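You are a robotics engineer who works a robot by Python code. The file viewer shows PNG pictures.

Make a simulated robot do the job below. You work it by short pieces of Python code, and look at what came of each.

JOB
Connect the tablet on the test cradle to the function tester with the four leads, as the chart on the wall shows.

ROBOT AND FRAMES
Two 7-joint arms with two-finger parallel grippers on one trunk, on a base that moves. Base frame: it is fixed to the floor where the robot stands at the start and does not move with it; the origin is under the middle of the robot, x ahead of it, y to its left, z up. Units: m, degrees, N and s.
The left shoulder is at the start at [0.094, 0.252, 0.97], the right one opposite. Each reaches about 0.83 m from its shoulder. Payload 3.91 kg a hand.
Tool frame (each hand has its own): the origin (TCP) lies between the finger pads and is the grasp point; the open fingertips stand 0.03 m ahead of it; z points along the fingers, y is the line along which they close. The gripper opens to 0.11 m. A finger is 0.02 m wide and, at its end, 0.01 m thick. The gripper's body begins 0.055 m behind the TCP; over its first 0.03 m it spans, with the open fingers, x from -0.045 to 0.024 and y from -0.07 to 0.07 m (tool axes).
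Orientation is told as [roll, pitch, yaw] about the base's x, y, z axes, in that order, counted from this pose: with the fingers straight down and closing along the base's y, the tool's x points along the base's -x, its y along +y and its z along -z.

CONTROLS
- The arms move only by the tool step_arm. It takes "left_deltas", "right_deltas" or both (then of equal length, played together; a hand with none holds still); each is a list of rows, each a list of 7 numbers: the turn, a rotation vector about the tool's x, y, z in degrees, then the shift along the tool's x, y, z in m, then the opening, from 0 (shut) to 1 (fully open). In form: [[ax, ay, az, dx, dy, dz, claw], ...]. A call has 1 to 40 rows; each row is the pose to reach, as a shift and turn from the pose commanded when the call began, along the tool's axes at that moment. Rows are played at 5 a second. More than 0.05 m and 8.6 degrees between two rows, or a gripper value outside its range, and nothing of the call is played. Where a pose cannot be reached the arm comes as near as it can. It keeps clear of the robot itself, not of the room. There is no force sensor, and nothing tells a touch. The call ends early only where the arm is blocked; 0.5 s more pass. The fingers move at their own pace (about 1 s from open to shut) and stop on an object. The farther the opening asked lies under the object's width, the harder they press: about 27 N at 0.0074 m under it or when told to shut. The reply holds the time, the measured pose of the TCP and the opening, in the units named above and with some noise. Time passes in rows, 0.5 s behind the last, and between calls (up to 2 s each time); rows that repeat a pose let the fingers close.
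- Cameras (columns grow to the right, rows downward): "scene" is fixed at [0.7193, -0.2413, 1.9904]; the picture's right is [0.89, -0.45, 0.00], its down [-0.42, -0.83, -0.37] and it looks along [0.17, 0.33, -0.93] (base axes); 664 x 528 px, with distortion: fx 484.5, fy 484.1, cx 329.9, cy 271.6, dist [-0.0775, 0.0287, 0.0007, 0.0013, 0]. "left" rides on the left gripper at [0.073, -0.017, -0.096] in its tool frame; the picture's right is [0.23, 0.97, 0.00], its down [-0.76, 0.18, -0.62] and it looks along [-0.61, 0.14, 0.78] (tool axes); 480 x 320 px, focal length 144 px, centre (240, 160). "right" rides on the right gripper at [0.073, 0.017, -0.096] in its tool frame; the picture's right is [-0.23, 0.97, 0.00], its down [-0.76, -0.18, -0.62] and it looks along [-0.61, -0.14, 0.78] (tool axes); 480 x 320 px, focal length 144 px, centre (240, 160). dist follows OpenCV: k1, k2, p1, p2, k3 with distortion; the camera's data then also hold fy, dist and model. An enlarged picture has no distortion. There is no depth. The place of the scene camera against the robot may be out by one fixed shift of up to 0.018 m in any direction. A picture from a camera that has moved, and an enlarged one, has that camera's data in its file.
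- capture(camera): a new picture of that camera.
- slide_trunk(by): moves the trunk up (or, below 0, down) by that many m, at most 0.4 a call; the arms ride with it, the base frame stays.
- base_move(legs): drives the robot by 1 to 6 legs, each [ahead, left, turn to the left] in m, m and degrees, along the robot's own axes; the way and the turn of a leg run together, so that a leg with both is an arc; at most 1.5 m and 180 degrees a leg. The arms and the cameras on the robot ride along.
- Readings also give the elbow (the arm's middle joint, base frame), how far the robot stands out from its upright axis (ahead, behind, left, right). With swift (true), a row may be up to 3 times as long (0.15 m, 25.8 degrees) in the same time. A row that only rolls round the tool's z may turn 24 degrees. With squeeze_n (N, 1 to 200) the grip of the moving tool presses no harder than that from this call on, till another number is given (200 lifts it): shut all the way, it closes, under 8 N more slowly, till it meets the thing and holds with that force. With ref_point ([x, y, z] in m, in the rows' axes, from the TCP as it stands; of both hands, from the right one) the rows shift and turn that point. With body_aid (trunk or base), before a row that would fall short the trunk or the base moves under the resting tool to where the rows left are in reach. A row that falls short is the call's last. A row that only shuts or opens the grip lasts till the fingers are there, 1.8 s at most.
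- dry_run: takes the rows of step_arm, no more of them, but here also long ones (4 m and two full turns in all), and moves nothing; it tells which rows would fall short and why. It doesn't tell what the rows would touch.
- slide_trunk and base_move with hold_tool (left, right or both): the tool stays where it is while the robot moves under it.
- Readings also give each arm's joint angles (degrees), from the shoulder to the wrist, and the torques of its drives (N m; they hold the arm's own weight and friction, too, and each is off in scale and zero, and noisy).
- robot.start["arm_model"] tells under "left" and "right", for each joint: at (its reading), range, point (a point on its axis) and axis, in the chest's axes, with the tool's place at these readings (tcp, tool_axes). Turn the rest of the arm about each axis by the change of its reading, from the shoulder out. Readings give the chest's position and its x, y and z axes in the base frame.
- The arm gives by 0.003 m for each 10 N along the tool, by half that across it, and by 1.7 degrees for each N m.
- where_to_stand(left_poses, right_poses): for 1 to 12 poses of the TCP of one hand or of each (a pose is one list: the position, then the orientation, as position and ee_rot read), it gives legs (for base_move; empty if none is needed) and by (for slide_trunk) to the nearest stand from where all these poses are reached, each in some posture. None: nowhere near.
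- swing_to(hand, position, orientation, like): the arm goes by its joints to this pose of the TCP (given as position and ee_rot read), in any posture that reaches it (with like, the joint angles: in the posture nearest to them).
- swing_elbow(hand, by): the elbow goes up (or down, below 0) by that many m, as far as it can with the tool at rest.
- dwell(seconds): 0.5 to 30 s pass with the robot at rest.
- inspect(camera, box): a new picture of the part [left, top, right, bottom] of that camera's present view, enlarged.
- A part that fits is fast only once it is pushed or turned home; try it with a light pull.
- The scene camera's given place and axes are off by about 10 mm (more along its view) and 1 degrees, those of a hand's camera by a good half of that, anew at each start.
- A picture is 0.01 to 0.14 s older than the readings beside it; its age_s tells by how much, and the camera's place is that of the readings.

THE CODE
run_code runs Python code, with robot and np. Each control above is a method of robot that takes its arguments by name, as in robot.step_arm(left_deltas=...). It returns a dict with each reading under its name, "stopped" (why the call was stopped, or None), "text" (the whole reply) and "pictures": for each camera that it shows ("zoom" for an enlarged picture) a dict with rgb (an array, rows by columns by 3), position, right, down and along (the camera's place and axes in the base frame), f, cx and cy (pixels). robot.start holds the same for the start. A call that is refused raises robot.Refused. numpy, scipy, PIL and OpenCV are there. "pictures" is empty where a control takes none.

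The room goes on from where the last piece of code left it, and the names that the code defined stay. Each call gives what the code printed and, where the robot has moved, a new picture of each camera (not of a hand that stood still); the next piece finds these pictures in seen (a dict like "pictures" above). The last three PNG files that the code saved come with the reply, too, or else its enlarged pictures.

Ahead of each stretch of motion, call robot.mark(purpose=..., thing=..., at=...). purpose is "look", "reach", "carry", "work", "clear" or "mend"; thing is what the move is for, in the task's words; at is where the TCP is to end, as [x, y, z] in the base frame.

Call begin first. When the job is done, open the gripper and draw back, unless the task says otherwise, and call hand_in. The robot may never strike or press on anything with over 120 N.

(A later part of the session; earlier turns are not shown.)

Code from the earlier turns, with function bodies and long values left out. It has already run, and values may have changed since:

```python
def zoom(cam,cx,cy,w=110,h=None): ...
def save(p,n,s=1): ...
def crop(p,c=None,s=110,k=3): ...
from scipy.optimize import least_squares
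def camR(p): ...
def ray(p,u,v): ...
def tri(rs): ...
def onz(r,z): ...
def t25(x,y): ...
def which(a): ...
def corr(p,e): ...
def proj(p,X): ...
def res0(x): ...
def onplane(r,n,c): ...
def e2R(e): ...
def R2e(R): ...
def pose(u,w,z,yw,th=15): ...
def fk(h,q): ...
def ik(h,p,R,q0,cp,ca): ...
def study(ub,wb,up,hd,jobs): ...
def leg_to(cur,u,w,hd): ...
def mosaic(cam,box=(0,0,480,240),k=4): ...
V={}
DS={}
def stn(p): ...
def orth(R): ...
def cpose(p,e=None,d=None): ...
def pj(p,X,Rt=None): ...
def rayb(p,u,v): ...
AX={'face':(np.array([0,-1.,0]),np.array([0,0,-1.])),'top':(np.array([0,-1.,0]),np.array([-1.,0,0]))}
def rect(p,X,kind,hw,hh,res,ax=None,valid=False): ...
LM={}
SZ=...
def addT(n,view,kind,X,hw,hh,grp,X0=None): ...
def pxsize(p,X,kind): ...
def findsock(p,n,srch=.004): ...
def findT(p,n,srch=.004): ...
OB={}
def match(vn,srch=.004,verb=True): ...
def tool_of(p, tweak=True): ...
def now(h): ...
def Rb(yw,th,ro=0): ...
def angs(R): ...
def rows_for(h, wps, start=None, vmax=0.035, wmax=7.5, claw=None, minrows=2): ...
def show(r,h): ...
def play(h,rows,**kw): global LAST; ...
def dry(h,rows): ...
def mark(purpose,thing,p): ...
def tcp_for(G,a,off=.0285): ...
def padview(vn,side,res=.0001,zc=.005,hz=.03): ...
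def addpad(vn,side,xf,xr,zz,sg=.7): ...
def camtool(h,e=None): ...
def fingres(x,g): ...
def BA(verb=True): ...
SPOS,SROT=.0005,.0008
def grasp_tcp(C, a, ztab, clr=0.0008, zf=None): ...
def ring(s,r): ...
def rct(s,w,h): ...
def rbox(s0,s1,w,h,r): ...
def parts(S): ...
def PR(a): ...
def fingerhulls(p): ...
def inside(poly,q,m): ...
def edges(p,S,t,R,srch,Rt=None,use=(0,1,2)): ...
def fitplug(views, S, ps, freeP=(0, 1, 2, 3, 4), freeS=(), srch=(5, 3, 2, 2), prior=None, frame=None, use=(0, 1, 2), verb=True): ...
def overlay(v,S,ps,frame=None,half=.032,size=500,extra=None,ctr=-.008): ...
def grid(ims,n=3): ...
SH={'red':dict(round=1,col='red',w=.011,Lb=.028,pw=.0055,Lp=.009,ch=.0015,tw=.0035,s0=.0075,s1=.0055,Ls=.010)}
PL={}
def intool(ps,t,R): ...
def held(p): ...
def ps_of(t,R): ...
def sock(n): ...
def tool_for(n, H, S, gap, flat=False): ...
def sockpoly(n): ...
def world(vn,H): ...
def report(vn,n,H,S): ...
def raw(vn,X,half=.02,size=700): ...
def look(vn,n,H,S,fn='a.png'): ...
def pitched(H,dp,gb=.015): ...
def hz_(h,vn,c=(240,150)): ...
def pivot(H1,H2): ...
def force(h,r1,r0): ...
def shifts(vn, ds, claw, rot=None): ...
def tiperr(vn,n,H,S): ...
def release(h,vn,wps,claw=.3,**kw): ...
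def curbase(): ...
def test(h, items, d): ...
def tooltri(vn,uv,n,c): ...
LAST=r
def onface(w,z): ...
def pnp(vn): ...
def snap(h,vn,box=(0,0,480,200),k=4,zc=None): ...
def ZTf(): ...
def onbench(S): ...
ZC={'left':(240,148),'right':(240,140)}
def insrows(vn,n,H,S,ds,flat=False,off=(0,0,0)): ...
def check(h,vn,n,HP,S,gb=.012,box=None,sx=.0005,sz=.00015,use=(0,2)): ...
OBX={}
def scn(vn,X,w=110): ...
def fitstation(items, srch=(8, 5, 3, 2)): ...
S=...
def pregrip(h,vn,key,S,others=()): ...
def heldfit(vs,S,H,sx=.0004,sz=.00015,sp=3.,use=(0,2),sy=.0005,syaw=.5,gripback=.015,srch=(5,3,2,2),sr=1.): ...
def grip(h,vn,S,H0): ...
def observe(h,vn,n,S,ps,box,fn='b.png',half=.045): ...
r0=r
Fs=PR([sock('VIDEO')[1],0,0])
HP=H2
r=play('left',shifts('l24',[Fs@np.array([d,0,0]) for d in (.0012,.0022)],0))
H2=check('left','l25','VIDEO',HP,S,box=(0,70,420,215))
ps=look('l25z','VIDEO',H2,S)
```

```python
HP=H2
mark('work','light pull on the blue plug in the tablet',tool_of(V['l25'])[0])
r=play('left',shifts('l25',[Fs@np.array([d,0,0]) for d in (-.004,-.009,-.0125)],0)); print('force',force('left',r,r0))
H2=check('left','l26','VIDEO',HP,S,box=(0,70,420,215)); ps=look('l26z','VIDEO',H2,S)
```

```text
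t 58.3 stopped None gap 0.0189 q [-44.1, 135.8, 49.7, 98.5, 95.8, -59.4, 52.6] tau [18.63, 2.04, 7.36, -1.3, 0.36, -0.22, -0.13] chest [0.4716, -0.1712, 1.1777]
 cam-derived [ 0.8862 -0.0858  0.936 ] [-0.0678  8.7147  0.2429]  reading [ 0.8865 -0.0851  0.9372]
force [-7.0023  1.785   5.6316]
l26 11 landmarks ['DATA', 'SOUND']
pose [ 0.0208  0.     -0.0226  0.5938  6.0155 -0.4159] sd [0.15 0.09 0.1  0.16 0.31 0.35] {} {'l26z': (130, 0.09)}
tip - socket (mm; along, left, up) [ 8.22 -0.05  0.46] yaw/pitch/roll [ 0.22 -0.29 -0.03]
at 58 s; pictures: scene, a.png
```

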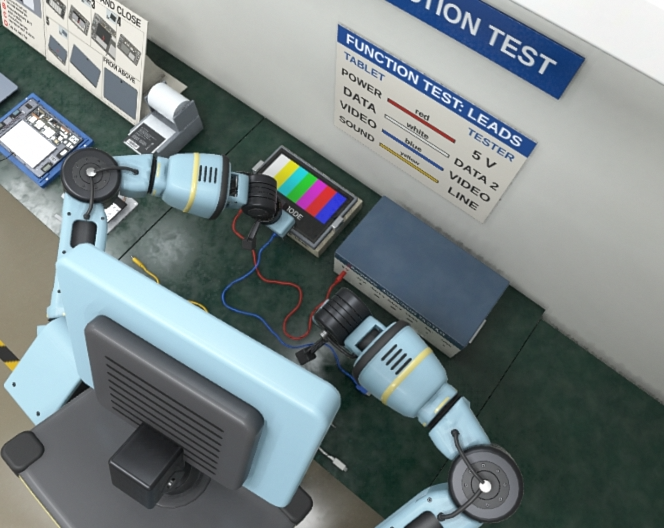

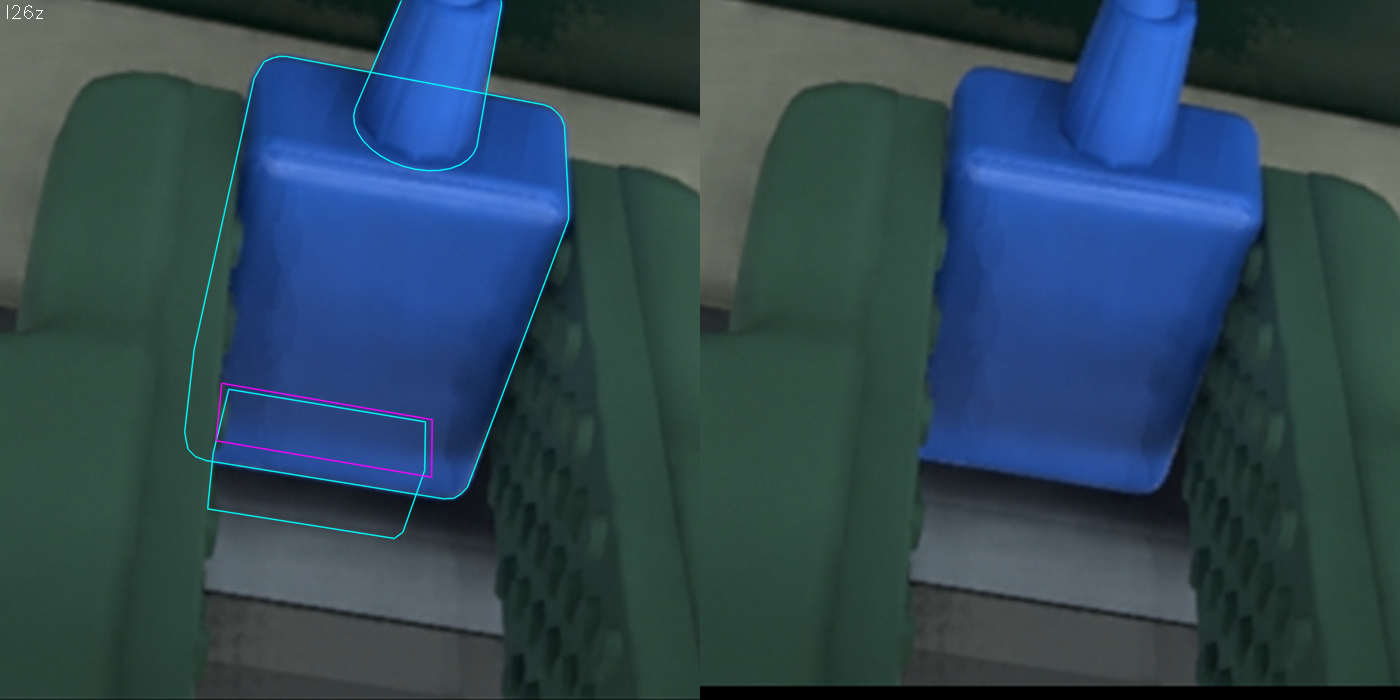

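```python
p=np.array([.73,-.06,1.06]); mark('clear','blue plug in the tablet',p)
r=release('left','l26',[(p,(0,8,0))],claw=.38)
snap('left','l27',box=(0,0,480,200)); snap('right','r15',box=(120,0,480,200)); BA(1)
scn('s8',LM['DATA']['X']-[.02,0,0]); save(V['s8'],'a.png',1.6); save(V['r15'],'b.png',1)
def seated(n,S,vs):
    X,yw=sock(n); ps,_=fitplug(vs,S,np.r_[X,yw,0,0],use=(0,2),srch=(4,3,2),prior=lambda q:[(q[2]-X[2])/.0001,q[4]/.7],verb=False)
    print(n,'body front - socket (mm)',np.round((ps[:3]-X)@PR([yw,0,0])*1000,2),np.round(ps[3:]-[yw,0,0],2)); return ps
for n,s_,vs in (('POWER',SH['red'],['s8']),('POWER',SH['red'],['l27']),('5V',SH['red'],['s5']),('5V',SH['red'],['r15']),('VIDEO',S,['s8']),('VIDEO',S,['r15'])): seated(n,s_,vs)
```

```text
t 61.0 stopped None gap 0.0418 q [-16.3, 113.7, 49.2, 132.1, 100.9, -79.3, 62.1] tau [10.53, 7.38, 6.43, -2.99, -0.04, -0.03, 0.04] chest [0.472, -0.1707, 1.1772]
 cam-derived [ 0.726  -0.0601  1.0598] [-0.042   8.0314  0.1382]  reading [ 0.7267 -0.0616  1.0591]
l27 27 landmarks ['DATA', '12V', 'D1', 'D2', 'TVIDEO']
r15 21 landmarks ['DATA', 'SOUND', 'D2', 'TVIDEO']
cost 390.1 dof 1011 stations rms [0.6  0.53 0.49 0.43 0.6  0.7 ] fing 0.6
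scene [-12.66  -6.16  15.33 -18.31  14.43   4.42] +- [0.89 0.97 1.15 0.74 0.76 0.49]
left [ 0.29 -8.04  0.73 -0.96 -1.99  5.32] +- [0.11 0.83 0.83 0.55 0.47 0.43]
right [ 2.13  2.72 -0.88 -9.69 -3.18 -4.4 ] +- [0.13 0.81 0.87 0.62 0.49 0.46]
{'uA': (0.90508, 0.21), 'yA': (0.00512, 0.58), 'zA': (0.91057, 1.16), 'uB': (0.90947, 0.21), 'uC': (0.90686, 0.22), 'yC': (0.00514, 0.56), 'zC': (0.91073, 1.16), 'zS': (0.9208, 1.16), 'dl': (0.00118, 0.16), 'zf': (0.02902, 1.34), 'hwf': (0.00979, 0.08)}
{'r11': (24, 0.13, 0.6), 'l21': (10, 0.13, 0.3), 'l27': (27, 0.33, 2.1), 'r15': (21, 0.33, 1.7)}
POWER body front - socket (mm) [0.11 0.08 0.  ] [ 0.32 -0.01  0.  ]
POWER body front - socket (mm) [0.21 0.3  0.  ] [ 0.16 -0.    0.  ]
5V body front - socket (mm) [ 0.17 -0.04  0.  ] [ 0.67 -0.04  0.  ]
5V body front - socket (mm) [-0.12 -0.08 -0.01] [ 0.8  -0.13  0.  ]
VIDEO body front - socket (mm) [-0.03 -0.28  0.01] [ 0.05 -0.03  0.  ]
VIDEO body front - socket (mm) [ 0.05 -0.03 -0.  ] [0.54 0.15 0.  ]
at 61 s; pictures: scene, left, a.png, b.png
```

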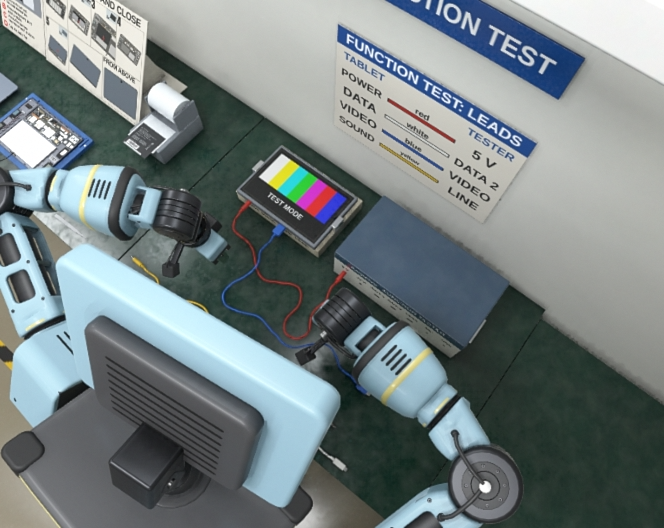

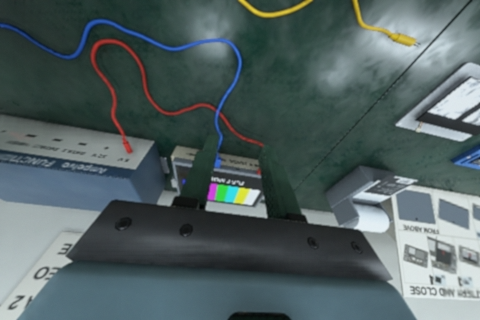

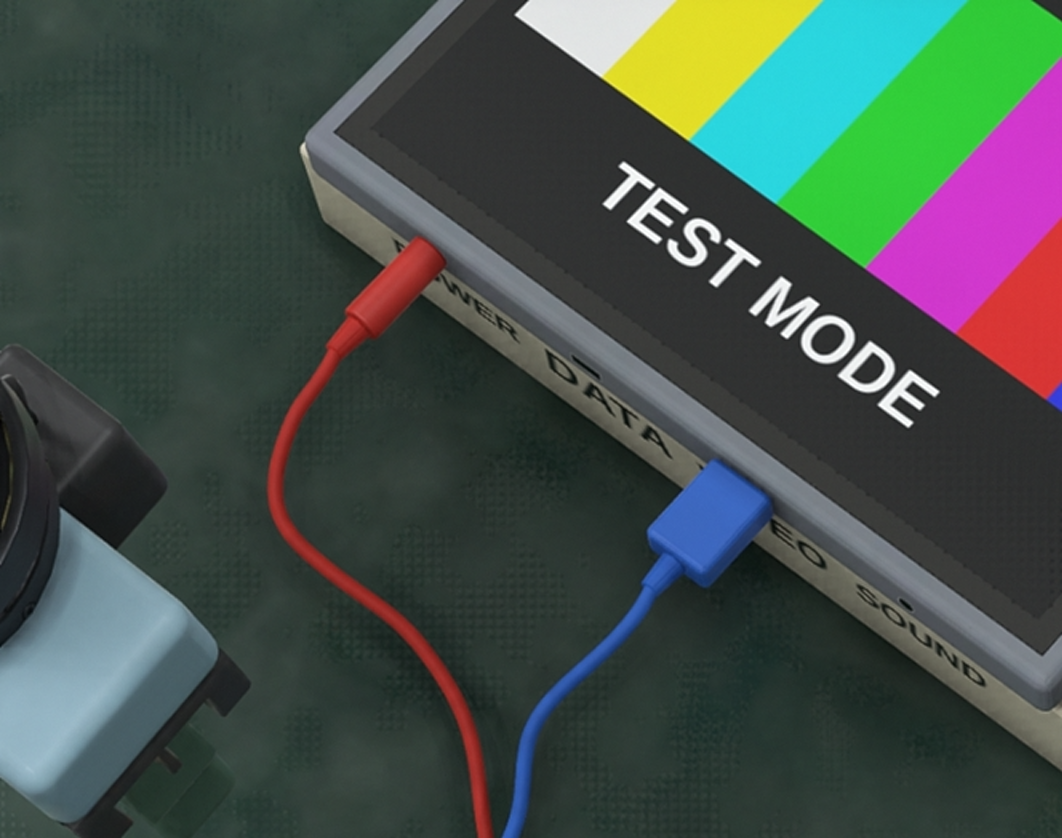

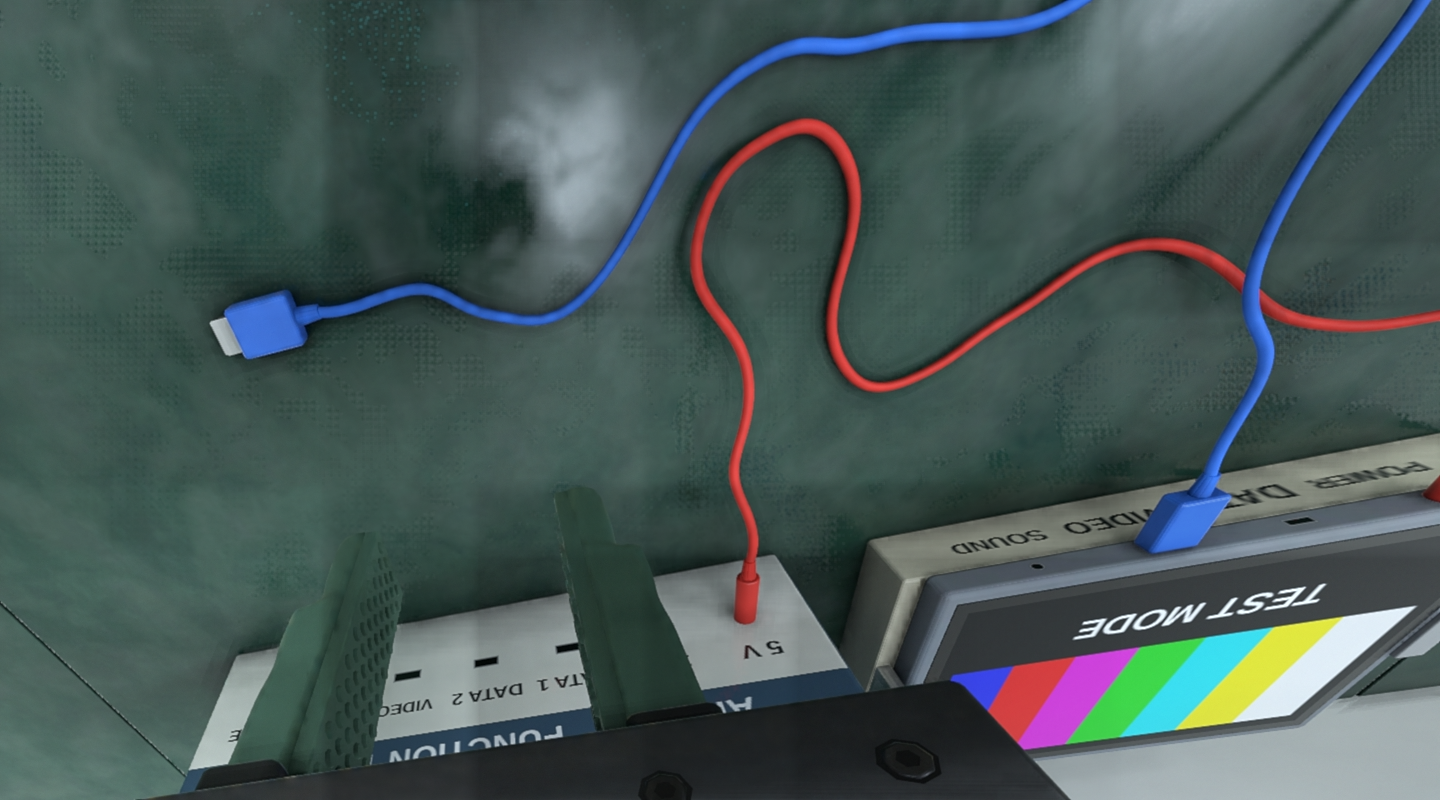

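```python
def drift(vn):
    match(vn,.002,False); o=OB.pop(vn); out={}
    for n,uv in o.items():
        a_,b_=AX['top']; X=LM[n]['X']; out[n]=np.round((onplane(rayb(V[vn],*uv),np.array([0,0,1.]),X[2])-X)[:2]*1000,2).tolist()
    return out
print(drift('s8')); print(drift('s5')); print(drift('s3'))
for v in ('l27','r15'): print(v,{n:np.round(pj(V[v],LM[n]['X'])-uv,1).tolist() for n,uv in OB[v].items()})
```

```text
{'DATA': [0.0, -0.1], 'SOUND': [0.03, -0.05], 'lab1': [0.03, -0.07], 'lab2': [0.01, -0.08], 'lab3': [0.0, -0.06], 'lab6': [0.04, -0.05], 'lab7': [0.04, -0.03], 'bar1': [0.02, 0.05], 'bar2': [0.06, -0.07], 'bar3': [0.11, 0.01], 'bar4': [0.12, -0.04], 'bar5': [0.15, 0.07], 'txt0': [0.01, -0.06], 'txt1': [-0.01, -0.05], 'txt2': [0.0, -0.05], 'txt3': [0.02, -0.05]}
{'12V': [0.07, 0.01], 'D1': [0.08, -0.02], 'lab7': [0.06, 0.09], 't5': [0.06, -0.01], 't12': [0.11, -0.04], 'tD1': [0.13, -0.03], 'st0': [0.14, -0.05], 'st1': [0.13, -0.03], 'st2': [0.15, -0.01]}
{'DATA': [-0.04, -0.11], 'VIDEO': [-0.05, -0.14], 'SOUND': [-0.03, -0.13], 'lab1': [-0.01, -0.09], 'lab2': [-0.03, -0.11], 'lab3': [-0.04, -0.1], 'lab4': [-0.02, -0.09], 'lab5': [-0.04, -0.11], 'lab6': [-0.03, -0.12], 'bar1': [0.03, 0.03], 'bar2': [0.05, -0.09], 'bar3': [0.1, -0.02], 'bar4': [0.09, -0.07], 'bar0': [0.06, -0.09], 'txt0': [-0.0, -0.09], 'txt1': [-0.03, -0.09], 'txt2': [-0.03, -0.09], 'txt3': [-0.02, -0.1]}
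l27 {'DATA': [-0.1, -0.1], '12V': [0.0, 0.0], 'D1': [-0.0, 0.0], 'D2': [0.0, -0.0], 'TVIDEO': [-0.1, -0.0], 'lab1': [-0.0, -0.1], 'lab2': [-0.0, -0.0], 'lab3': [-0.0, -0.1], 't5': [-0.0, -0.0], 't12': [-0.0, -0.0], 'tD1': [-0.0, 0.0], 'tD2': [-0.1, 0.0], 'tV': [0.0, -0.0], 'bar1': [0.2, 0.1], 'bar2': [-0.1, 0.0], 'bar3': [0.1, 0.1], 'bar4': [-0.2, -0.0], 'bar7': [2.1, 0.9], 'bar0': [-0.3, -0.0], 'txt0': [-0.1, -0.2], 'txt1': [-0.1, -0.1], 'txt2': [-0.1, -0.1], 'st0': [0.1, -0.0], 'st1': [0.0, -0.0], 'st2': [0.0, -0.0], 'st3': [-0.0, -0.0], 'st4': [-0.0, 0.0]}
r15 {'DATA': [-0.1, -0.0], 'SOUND': [0.0, -0.1], 'D2': [-0.0, -0.0], 'TVIDEO': [0.1, -0.1], 'lab2': [-0.0, 0.0], 'lab5': [-0.1, -0.0], 'lab6': [0.0, -0.0], 'lab7': [-0.0, -0.0], 't5': [0.2, -0.0], 'tD2': [0.1, -0.1], 'bar1': [0.1, 0.0], 'bar2': [-0.1, 0.0], 'bar3': [0.1, -0.0], 'bar4': [-0.0, -0.1], 'bar5': [0.1, -0.0], 'bar6': [-0.0, -0.0], 'bar7': [-1.7, 1.3], 'txt0': [0.1, -0.0], 'txt1': [0.0, 0.0], 'txt2': [-0.0, -0.0], 'txt3': [-0.0, -0.0]}
at 61 s; pictures: none, as the robot has not moved
```

```python
del LM['bar7']
for o in list(OB.values())+list(OBX.values()): o.pop('bar7',None)
def snap(h,vn,box=(0,0,480,200),k=4,zc=None):
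    V[vn]=mosaic(h,box,k); V[vn]['gap']=LAST[h+'_finger_gap']; match(vn,.004,False); pnp(vn); match(vn,.002,False); pnp(vn)
    while len(OB[vn])>4:
        e={n:np.linalg.norm(pj(V[vn],LM[n]['X'])-uv) for n,uv in OB[vn].items()}; w_=max(e,key=e.get)
        if e[w_]<.7: break
        print('drop',w_,round(e[w_],1)); del OB[vn][w_]; pnp(vn)
    print(vn,len(OB[vn]),'landmarks',[n for n in OB[vn] if n in SZ])
    if not OB[vn]: del OB[vn]
    if zc is not None: V[vn+'z']=zoom(h,*zc,80); V[vn+'z'].update(cam=h,gap=V[vn]['gap'])
BA(1)
X=onz(rayb(V['r15'],232,331),ZTf()+.0105); print(X)
PL['blueR'],_=fitplug(['r15'],S,[X[0],X[1],ZTf()+.0056,-92,0,0],srch=(10,6,3,2),prior=onbench(S),use=(0,2))
save(overlay('r15',S,PL['blueR']),'a.png')
a=(PL['blueR'][3],8,0); C=PL['blueR'][:3]-PR(PL['blueR'][3:])[:,0]*.016; g=grasp_tcp(C,a,ZTf(),.001); print(g,a)
assert abs(a[0]+90)<15
mark('reach','blue lead, tester end',g)
r=play('right',rows_for('right',[(g-Rb(*a)[:,2]*.03,a)],start=tool_of(V['r15']),claw=(.34,0,.8)))
snap('right','r16',box=(120,0,480,215),zc=(240,125)); save(V['r16'],'b.png',1)
```

```text
cost 299.4 dof 975 stations rms [0.6  0.53 0.49 0.44 0.57 0.7 ] fing 0.6
scene [-13.04  -6.1   15.32 -18.26  14.76   4.33] +- [0.91 0.97 1.15 0.75 0.77 0.49]
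left [ 0.3  -8.08  0.76 -1.04 -2.04  5.16] +- [0.11 0.83 0.83 0.56 0.49 0.44]
right [ 2.16  2.68 -0.89 -9.76 -3.3  -4.44] +- [0.13 0.81 0.87 0.63 0.49 0.46]
{'uA': (0.90508, 0.21), 'yA': (0.00515, 0.58), 'zA': (0.91055, 1.16), 'uB': (0.90947, 0.21), 'uC': (0.90686, 0.22), 'yC': (0.00519, 0.56), 'zC': (0.91072, 1.16), 'zS': (0.92076, 1.16), 'dl': (0.00119, 0.16), 'zf': (0.02908, 1.34), 'hwf': (0.00979, 0.08)}
{'r11': (23, 0.05, 0.1), 'l21': (9, 0.11, 0.3), 'l27': (26, 0.08, 0.3), 'r15': (20, 0.05, 0.1)}
[ 0.7247 -0.4869  0.8711]
pose [  0.7267  -0.4869   0.8663 -90.9554  -0.0579   0.    ] sd [0.11 0.12 0.2  0.26 0.4 ] {} {'r15': (126, 0.41)}
[ 0.727  -0.4673  0.8918] (np.float64(-90.9553820482634), 8, 0)
t 64.2 stopped None gap 0.0383 q [125.4, 22.8, -114.3, 114.2, -88.0, 75.5, -3.8] tau [16.68, -0.21, 7.05, -0.19, -0.09, 0.27, -0.09] chest [0.4707, -0.1708, 1.1786]
 cam-derived [ 0.7254 -0.466   0.921 ] [-90.874    7.7777  -0.0647]  reading [ 0.7259 -0.465   0.9211]
r16 3 landmarks ['MIC', 'LINE']
at 64 s; pictures: scene, right, a.png, b.png
```

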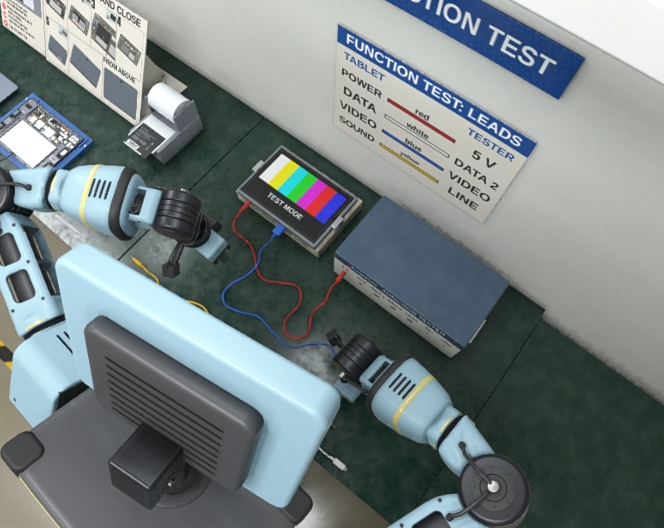

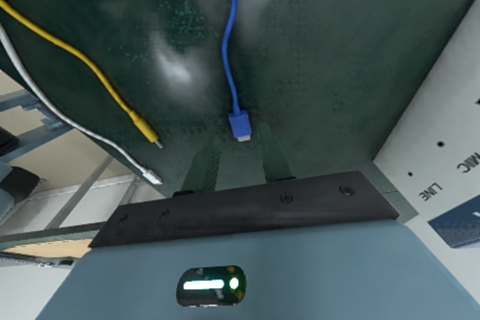

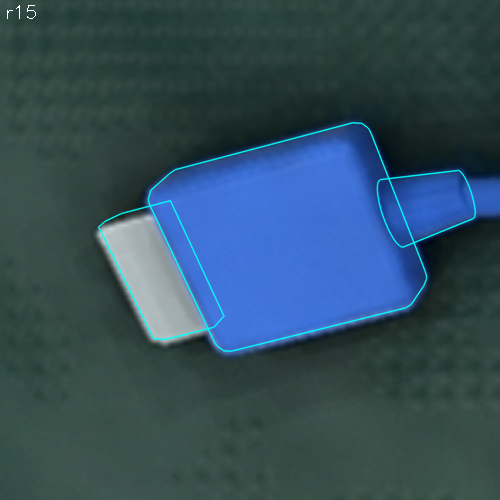

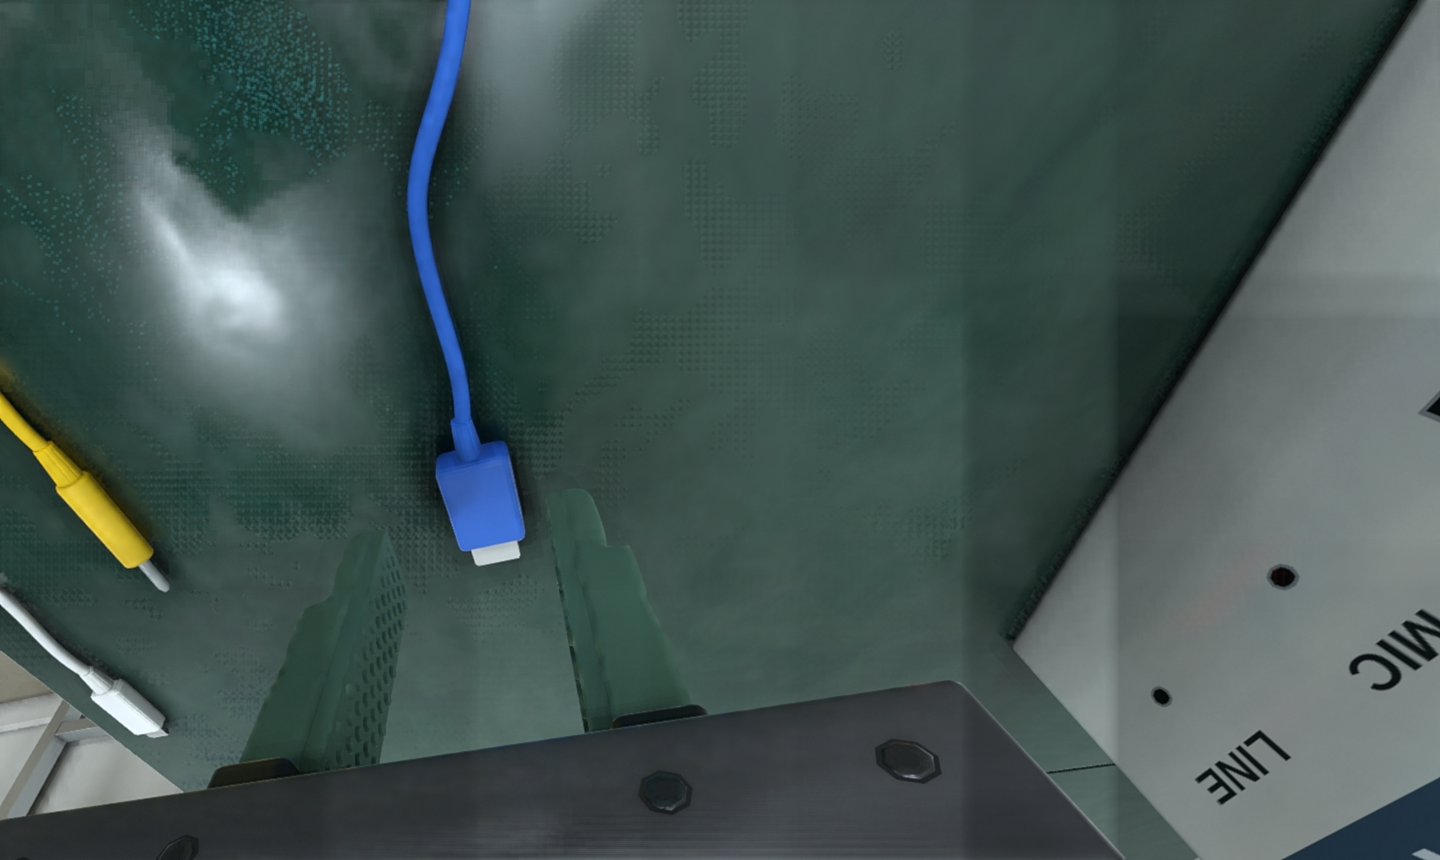

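```python
SH['whC']=dict(round=0,col='wh',w=.0125,h=.007,r=.0015,Lb=.028,pw=.0083,ph=.0025,Lp=.007,ch=.0015,tw=.008,th=.0014,s0=.0063,s1=.0051,Ls=.010)
PL['yelR'],_=fitplug(['yelR','R2','r1'],SH['yel'],[.6195,-.466,.866,-90,0,0],use=(0,2),srch=(8,5,3,2),prior=lambda q:np.array(onbench(SH['yel'])(q))*3)
PL['whR'],SH['whC']=fitplug(['whR','R2','r16'],SH['whC'],[.565,-.546,.8645,-90,0,0],freeS=('w','h','Lb','s0','s1','Ls'),use=(0,2),srch=(8,5,3,2),prior=lambda q:np.array(onbench(SH['whC'])(q))*3)
def fitstation(items,srch=(8,5,3,2),lm=None):
    key=stn(V[items[0][0]]); d=DS.get(key,np.zeros(6)).copy(); o=OB.get(lm,{})
    for sr in srch:
        DS[key]=d; ED=[]
        for v,S,ps in items:
            e=edges(V[v],S,ps[:3],PR(ps[3:]),sr,use=(0,2))
            if len(e)>5:
                Ps=parts(S); off=np.cumsum([0]+[len(P) for P in Ps]); ED.append((V[v],ps[:3]+np.vstack(Ps)@PR(ps[3:]).T,off,[np.array(a) for a in zip(*e)]))
        def f(d):
            r=[(pj(V[lm],LM[n]['X'],cpose(V[lm],None,d))-uv)/.3 for n,uv in o.items()]
            for p,A,off,(k,i,j,fr,n,uv) in ED:
                U=pj(p,A,cpose(p,None,d)); e=(((U[off[k]+i]*(1-fr[:,None])+U[off[k]+j]*fr[:,None])-uv)*n).sum(1)/.5
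                r.append(np.sign(e)*np.sqrt(np.log1p(e*e))*.3)
            return np.r_[np.concatenate(r),d/([SPOS*1.3]*3+[SROT]*3)]
        d=least_squares(f,d,x_scale=.001).x
    DS[key]=d; t,R=tool_of(V[items[0][0]]); print('station',np.round(d*1000,2),'tool',t,angs(R))
print(tool_of(V['r16'])[0])
fitstation([('r16z',S,PL['blueR']),('r16',SH['yel'],PL['yelR'])],lm='r16')
PL['blueR'],Sr=fitplug(['r15','r16z'],S,PL['blueR'],freeS=('w','h','r','Lb','s0','s1','Ls'),srch=(3,2,2),prior=lambda q:np.array(onbench(S)(q))*2,use=(0,2)); SH['blueR']=Sr
save(grid([overlay('r16z',Sr,PL['blueR']),overlay('r16',SH['yel'],PL['yelR']),overlay('r16',SH['whC'],PL['whR']),overlay('whR',SH['whC'],PL['whR']),overlay('R2',SH['whC'],PL['whR']),overlay('yelR',SH['yel'],PL['yelR'])]),'a.png')
a=(PL['blueR'][3],8,0); C=PL['blueR'][:3]-PR(PL['blueR'][3:])[:,0]*.0165; g=grasp_tcp(C,a,ZTf(),.001); print(g,a)
```

```text
pose [  0.6194  -0.4671   0.8655 -89.7224  -0.106    0.    ] sd [0.07 0.12 0.06 0.18 0.13] {} {'yelR': (108, 0.31), 'R2': (63, 0.81), 'r1': (102, 0.48)}
pose [  0.5653  -0.547    0.8643 -89.7548  -0.098    0.    ] sd [0.07 0.22 0.06 0.2  0.13] {'w': np.float64(12.45), 'h': np.float64(5.78), 'Lb': np.float64(27.59), 's0': np.float64(6.85), 's1': np.float64(5.06), 'Ls': np.float64(9.99)} {'whR': (113, 0.08), 'R2': (46, 0.61), 'r16': (49, 0.31)}
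[ 0.7249 -0.466   0.9205]
station [-0.27 -0.33  0.73 -0.44  0.57 -0.28] tool [ 0.7251 -0.4662  0.9203] [-90.8401   7.8056  -0.0598]
pose [  0.727   -0.4871   0.8662 -90.5218   0.0589   0.    ] sd [0.03 0.12 0.08 0.08 0.18] {'w': np.float64(20.08), 'h': np.float64(11.13), 'r': np.float64(2.05), 'Lb': np.float64(27.88), 's0': np.float64(7.28), 's1': np.float64(5.35), 'Ls': np.float64(10.04)} {'r15': (130, 0.15), 'r16z': (274, 0.1)}
[ 0.7272 -0.467   0.8918] (np.float64(-90.52177526547621), 8, 0)
at 64 s; pictures: a.png
```

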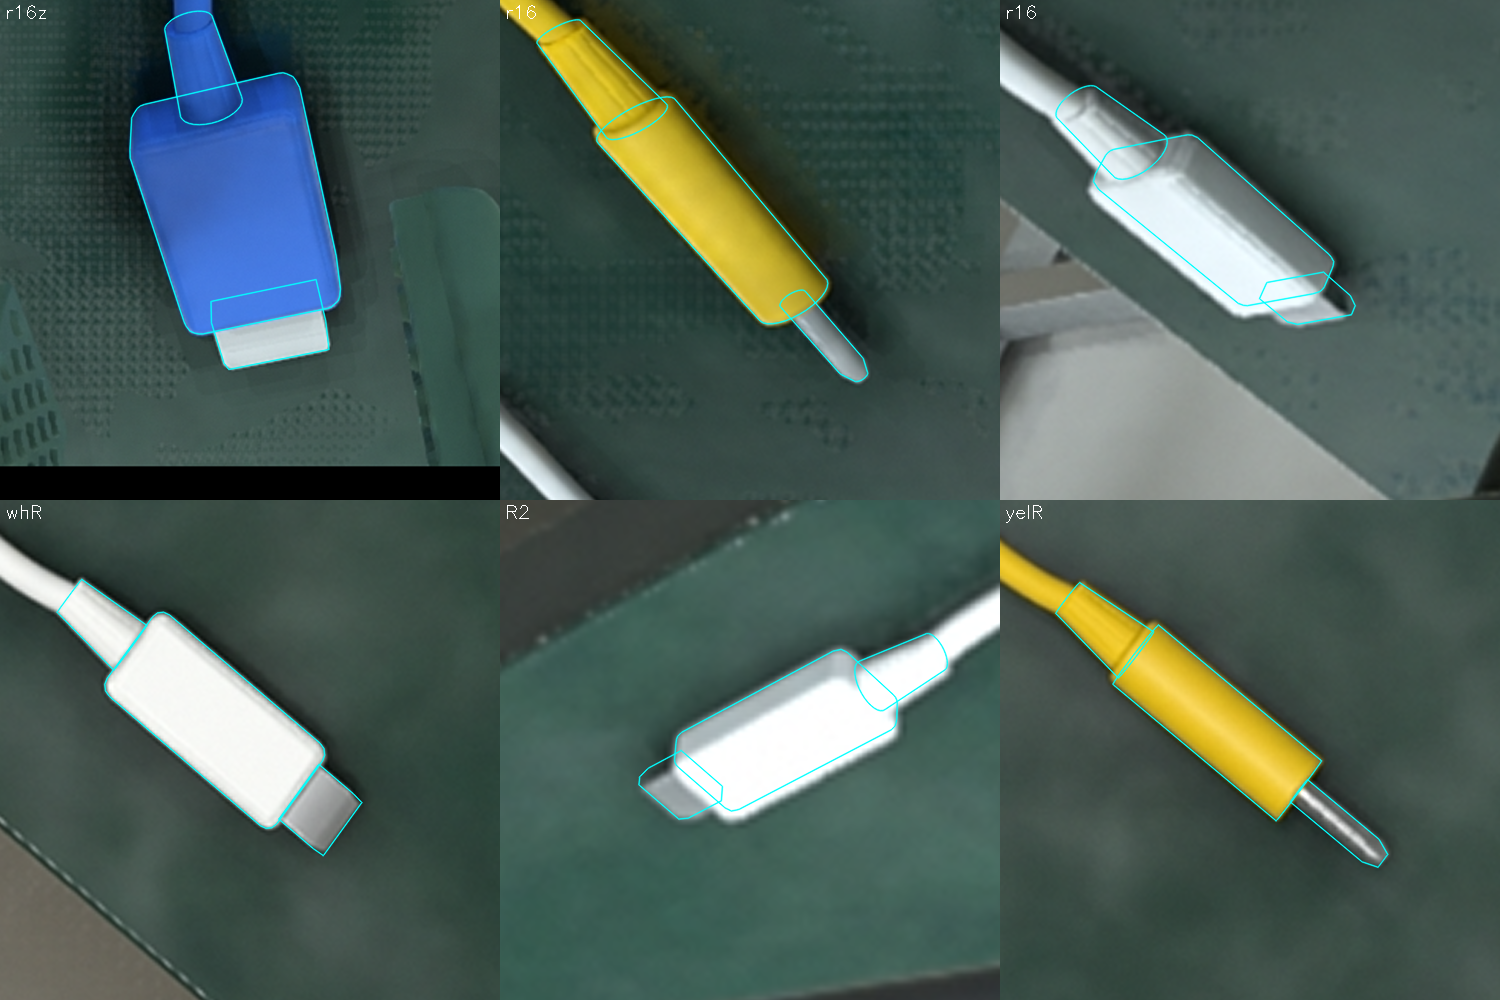

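```python
S=Sr; SH['whC']['h']=.0075
r=play('right',rows_for('right',[(g,a)],start=tool_of(V['r16']),vmax=.012))
H0=pregrip('right','r17z','blueR',S,[('yelR',SH['yel'])])
Hf=heldfit(['r17z'],S,H0,sx=.01,sz=.01,sy=.01,sp=.3,syaw=2)
save(overlay('r17z',S,H0,held,size=700,half=.028,ctr=-.014),'a.png')
```

```text
t 65.3 stopped None gap 0.0383 q [122.3, 21.7, -116.3, 112.5, -91.6, 73.9, -3.2] tau [17.23, -1.01, 7.5, -0.27, -0.12, 0.18, -0.08] chest [0.4707, -0.1709, 1.1786]
 cam-derived [ 0.7279 -0.4664  0.8917] [-90.8008   8.2567   0.2474]  reading [ 0.7281 -0.4653  0.8934]
station [-0.13  0.23  0.32 -0.17 -0.34  0.41] tool [ 0.7277 -0.4667  0.8917] [-90.8315   8.2662   0.2492]
in tool [-0.0165 -0.0005  0.0281] H0 [ 0.0233 -0.0005 -0.0229  0.3121  6.7913 -0.2858]
pose [ 0.0232 -0.0005 -0.0229  0.3694  6.8097 -0.1684] sd [0.13 0.03 0.11 0.08 0.22 0.3 ] {} {'r17z': (298, 0.11)}
at 65 s; pictures: scene, right, a.png
```

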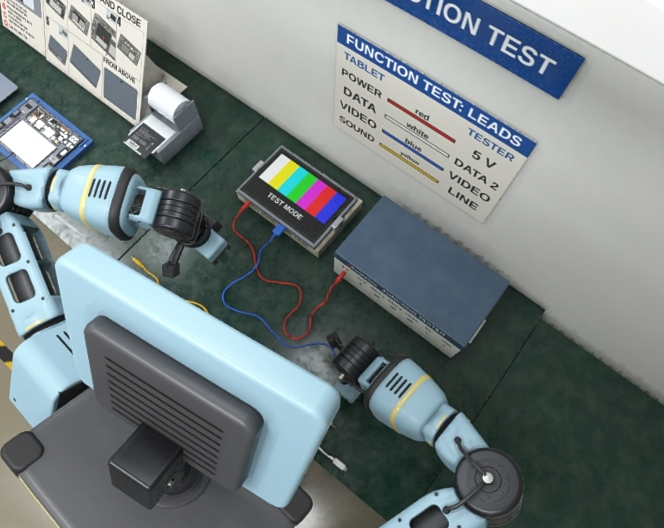

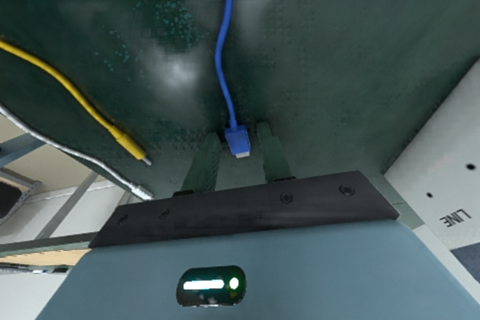

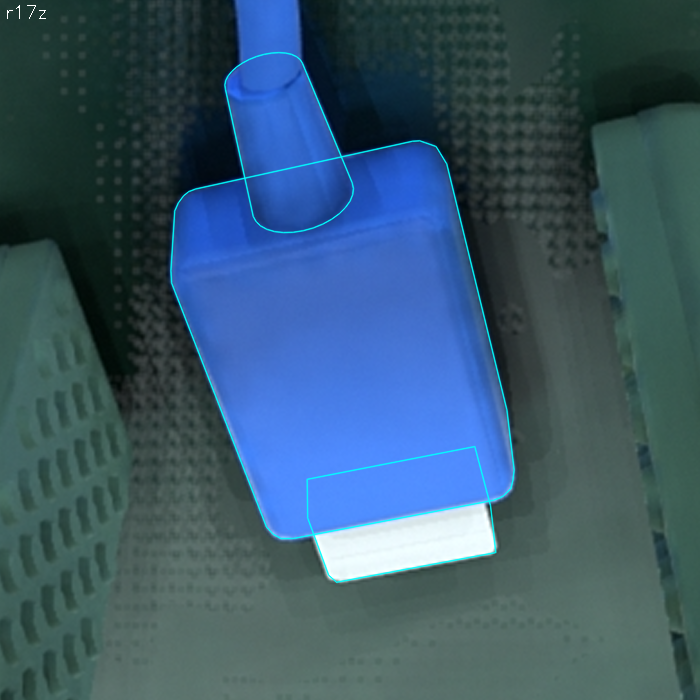

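```python
ZC['right']=(240,142)
HP=grip('right','r18z',S,H0)
g,a=tool_for('TVIDEO',HP,S,.007,True); print(g,a)
t,R=tool_of(V['r17z'])
rows=rows_for('right',[(t+[.004,.003,.04],(-80,8,0)),(np.array([.785,-.462,.948]),(-35,8,0)),(g+[-.028,0,.003],(-3,a[1],0)),(g,a)],start=(t,R)); dry('right',rows)
assert abs(HP[4]-H0[4])<3 and LAST['right_finger_gap']>.017
mark('carry','blue lead to the tester VIDEO socket',tool_for('TVIDEO',HP,S,-.009,True)[0])
r=play('right',rows)
snap('right','r19',box=(60,60,480,215),zc=ZC['right']); BA(1)
H2=heldfit(['r19z'],S,HP,sp=10,sx=.0003,sz=.0003,gripback=.012,srch=(9,5,3,2,2))
ps=look('r19z','TVIDEO',H2,S)
observe('left','l28','TVIDEO',S,ps,(0,90,240,200))
```

```text
t 65.9 stopped None gap 0.019 q [122.3, 21.7, -116.3, 112.5, -91.6, 73.9, -3.2] tau [16.89, -0.3, 7.53, -0.43, -0.13, 0.26, -0.11] chest [0.4707, -0.1709, 1.1786]
 cam-derived [ 0.7279 -0.4664  0.8918] [-90.7867   8.243    0.2442]  reading [ 0.7281 -0.4653  0.8934]
pose [ 0.0234 -0.     -0.0227 -0.0999  6.9429 -0.1129] sd [0.13 0.08 0.11 0.13 0.29 0.45] {} {'r18z': (131, 0.11)}
[ 0.8708 -0.4658  0.9361] [0.3966 8.0573 0.125 ]
15 rows: every row is in reach
t 69.4 stopped None gap 0.019 q [122.6, 21.3, -109.8, 89.3, -88.2, 69.9, -116.4] tau [20.26, -0.55, 7.78, -1.9, -0.25, -0.05, -0.08] chest [0.4714, -0.1698, 1.1753]
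 cam-derived [ 0.8696 -0.4637  0.9371] [0.5949 7.7911 0.2989]  reading [ 0.8701 -0.4646  0.9392]
r19 9 landmarks ['12V', 'D1', 'D2', 'LINE']
cost 309.6 dof 999 stations rms [0.58 0.55 0.48 0.43 0.56 0.69] fing 0.6
scene [-13.07  -5.96  15.62 -18.22  14.77   4.33] +- [0.88 0.96 1.13 0.74 0.75 0.47]
left [ 0.3  -8.23  0.92 -1.06 -2.08  5.17] +- [0.11 0.82 0.81 0.56 0.48 0.42]
right [ 2.16  2.52 -0.69 -9.92 -3.42 -4.31] +- [0.13 0.8  0.85 0.59 0.47 0.43]
{'uA': (0.90506, 0.2), 'yA': (0.00513, 0.57), 'zA': (0.91033, 1.14), 'uB': (0.90946, 0.2), 'uC': (0.90684, 0.21), 'yC': (0.00527, 0.54), 'zC': (0.91052, 1.14), 'zS': (0.92054, 1.14), 'dl': (0.00119, 0.16), 'zf': (0.02931, 1.33), 'hwf': (0.00979, 0.08)}
{'l27': (26, 0.08, 0.3), 'r15': (20, 0.05, 0.1), 'r16': (3, 0.09, 0.2), 'r19': (9, 0.06, 0.1)}
pose [ 0.0234 -0.0001 -0.0229 -0.5292  6.3562 -0.0024] sd [0.2  0.08 0.15 0.13 0.36 0.4 ] {} {'r19z': (131, 0.07)}
tip - socket (mm; along, left, up) [-7.62  1.67  1.5 ] yaw/pitch/roll [-0.29 -0.83  0.24]
l28 19 landmarks ['12V', 'D1', 'D2', 'TVIDEO']
at 69 s; pictures: scene, right, a.png, b.png
```

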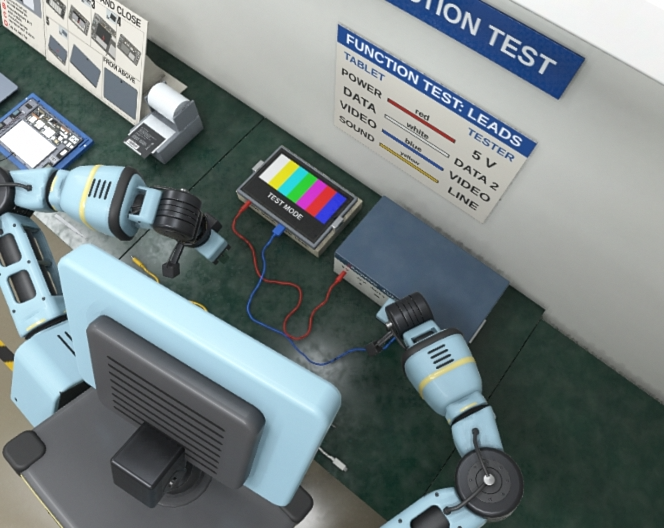

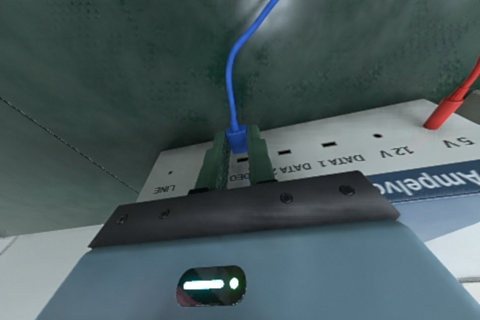

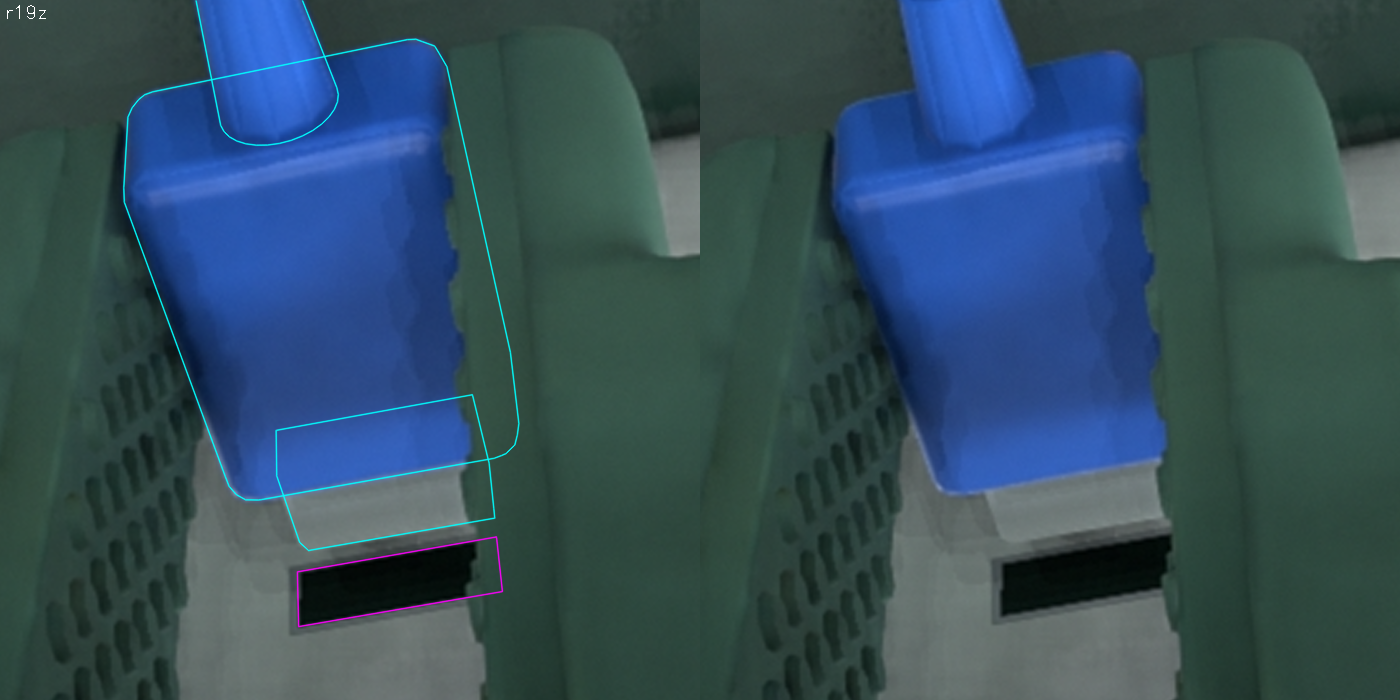

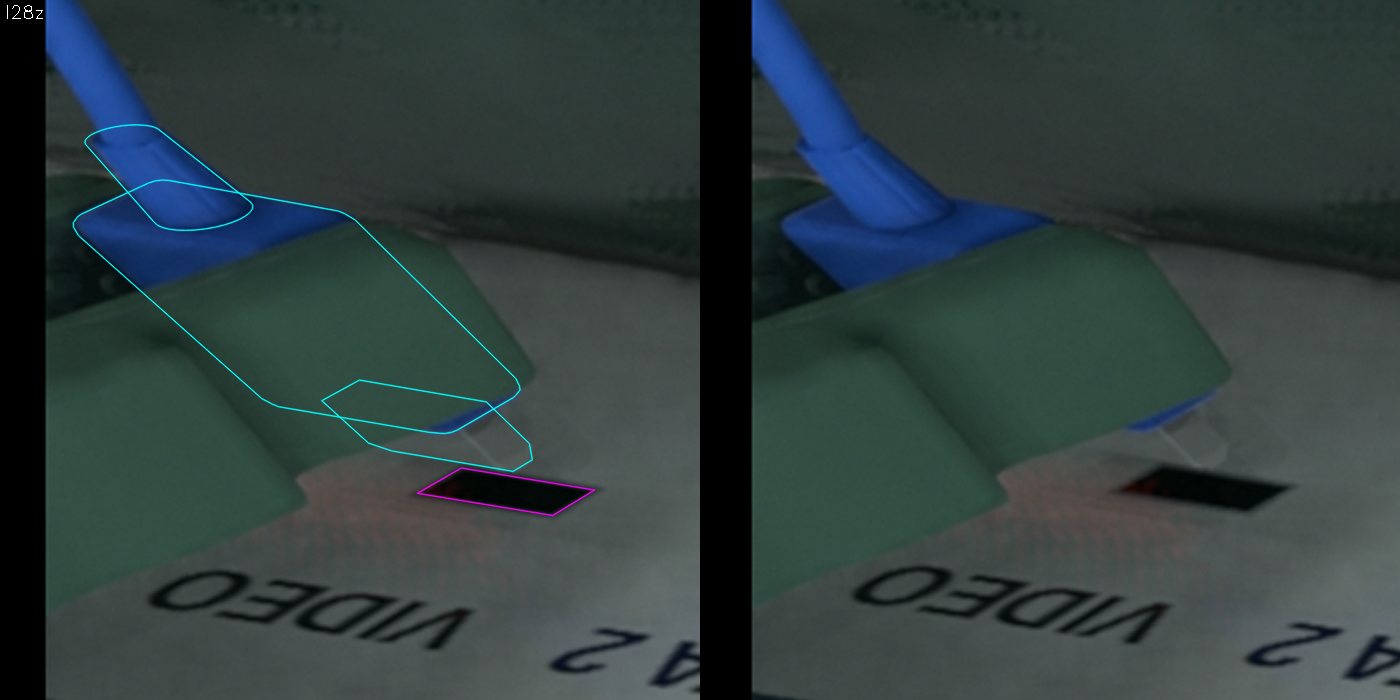

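```python
HP=H2
def closein(h,vn,n,H,S,gap=.002,flat=False,off=(0,0,0)):
    x=np.array(insrows(vn,n,H,S,(-gap,),flat,off)[0][:6]); return play(h,[(x*f).tolist()+[0] for f in (.45,.85,1)])
r0=closein('right','r19','TVIDEO',HP,S,flat=True)
H2=check('right','r20','TVIDEO',HP,S,box=(120,60,480,215),sx=.0002); ps=look('r20z','TVIDEO',H2,S)
```

```text
t 70.3 stopped None gap 0.019 q [122.4, 21.1, -110.0, 88.5, -89.1, 69.4, -117.2] tau [20.44, -1.15, 7.8, -1.37, -0.2, 0.09, -0.08] chest [0.4714, -0.1698, 1.1753]
 cam-derived [ 0.8774 -0.4662  0.9353] [0.897  8.6944 0.0579]  reading [ 0.876  -0.4665  0.9364]
r20 10 landmarks ['12V', 'D1', 'D2', 'LINE']
pose [ 0.0234 -0.0001 -0.0229 -0.584   6.3574 -0.086 ] sd [0.12 0.08 0.09 0.13 0.28 0.4 ] {} {'r20z': (130, 0.06)}
tip - socket (mm; along, left, up) [-1.19 -0.36 -0.3 ] yaw/pitch/roll [ 0.06  0.03 -0.08]
at 70 s; pictures: scene, right, a.png
```

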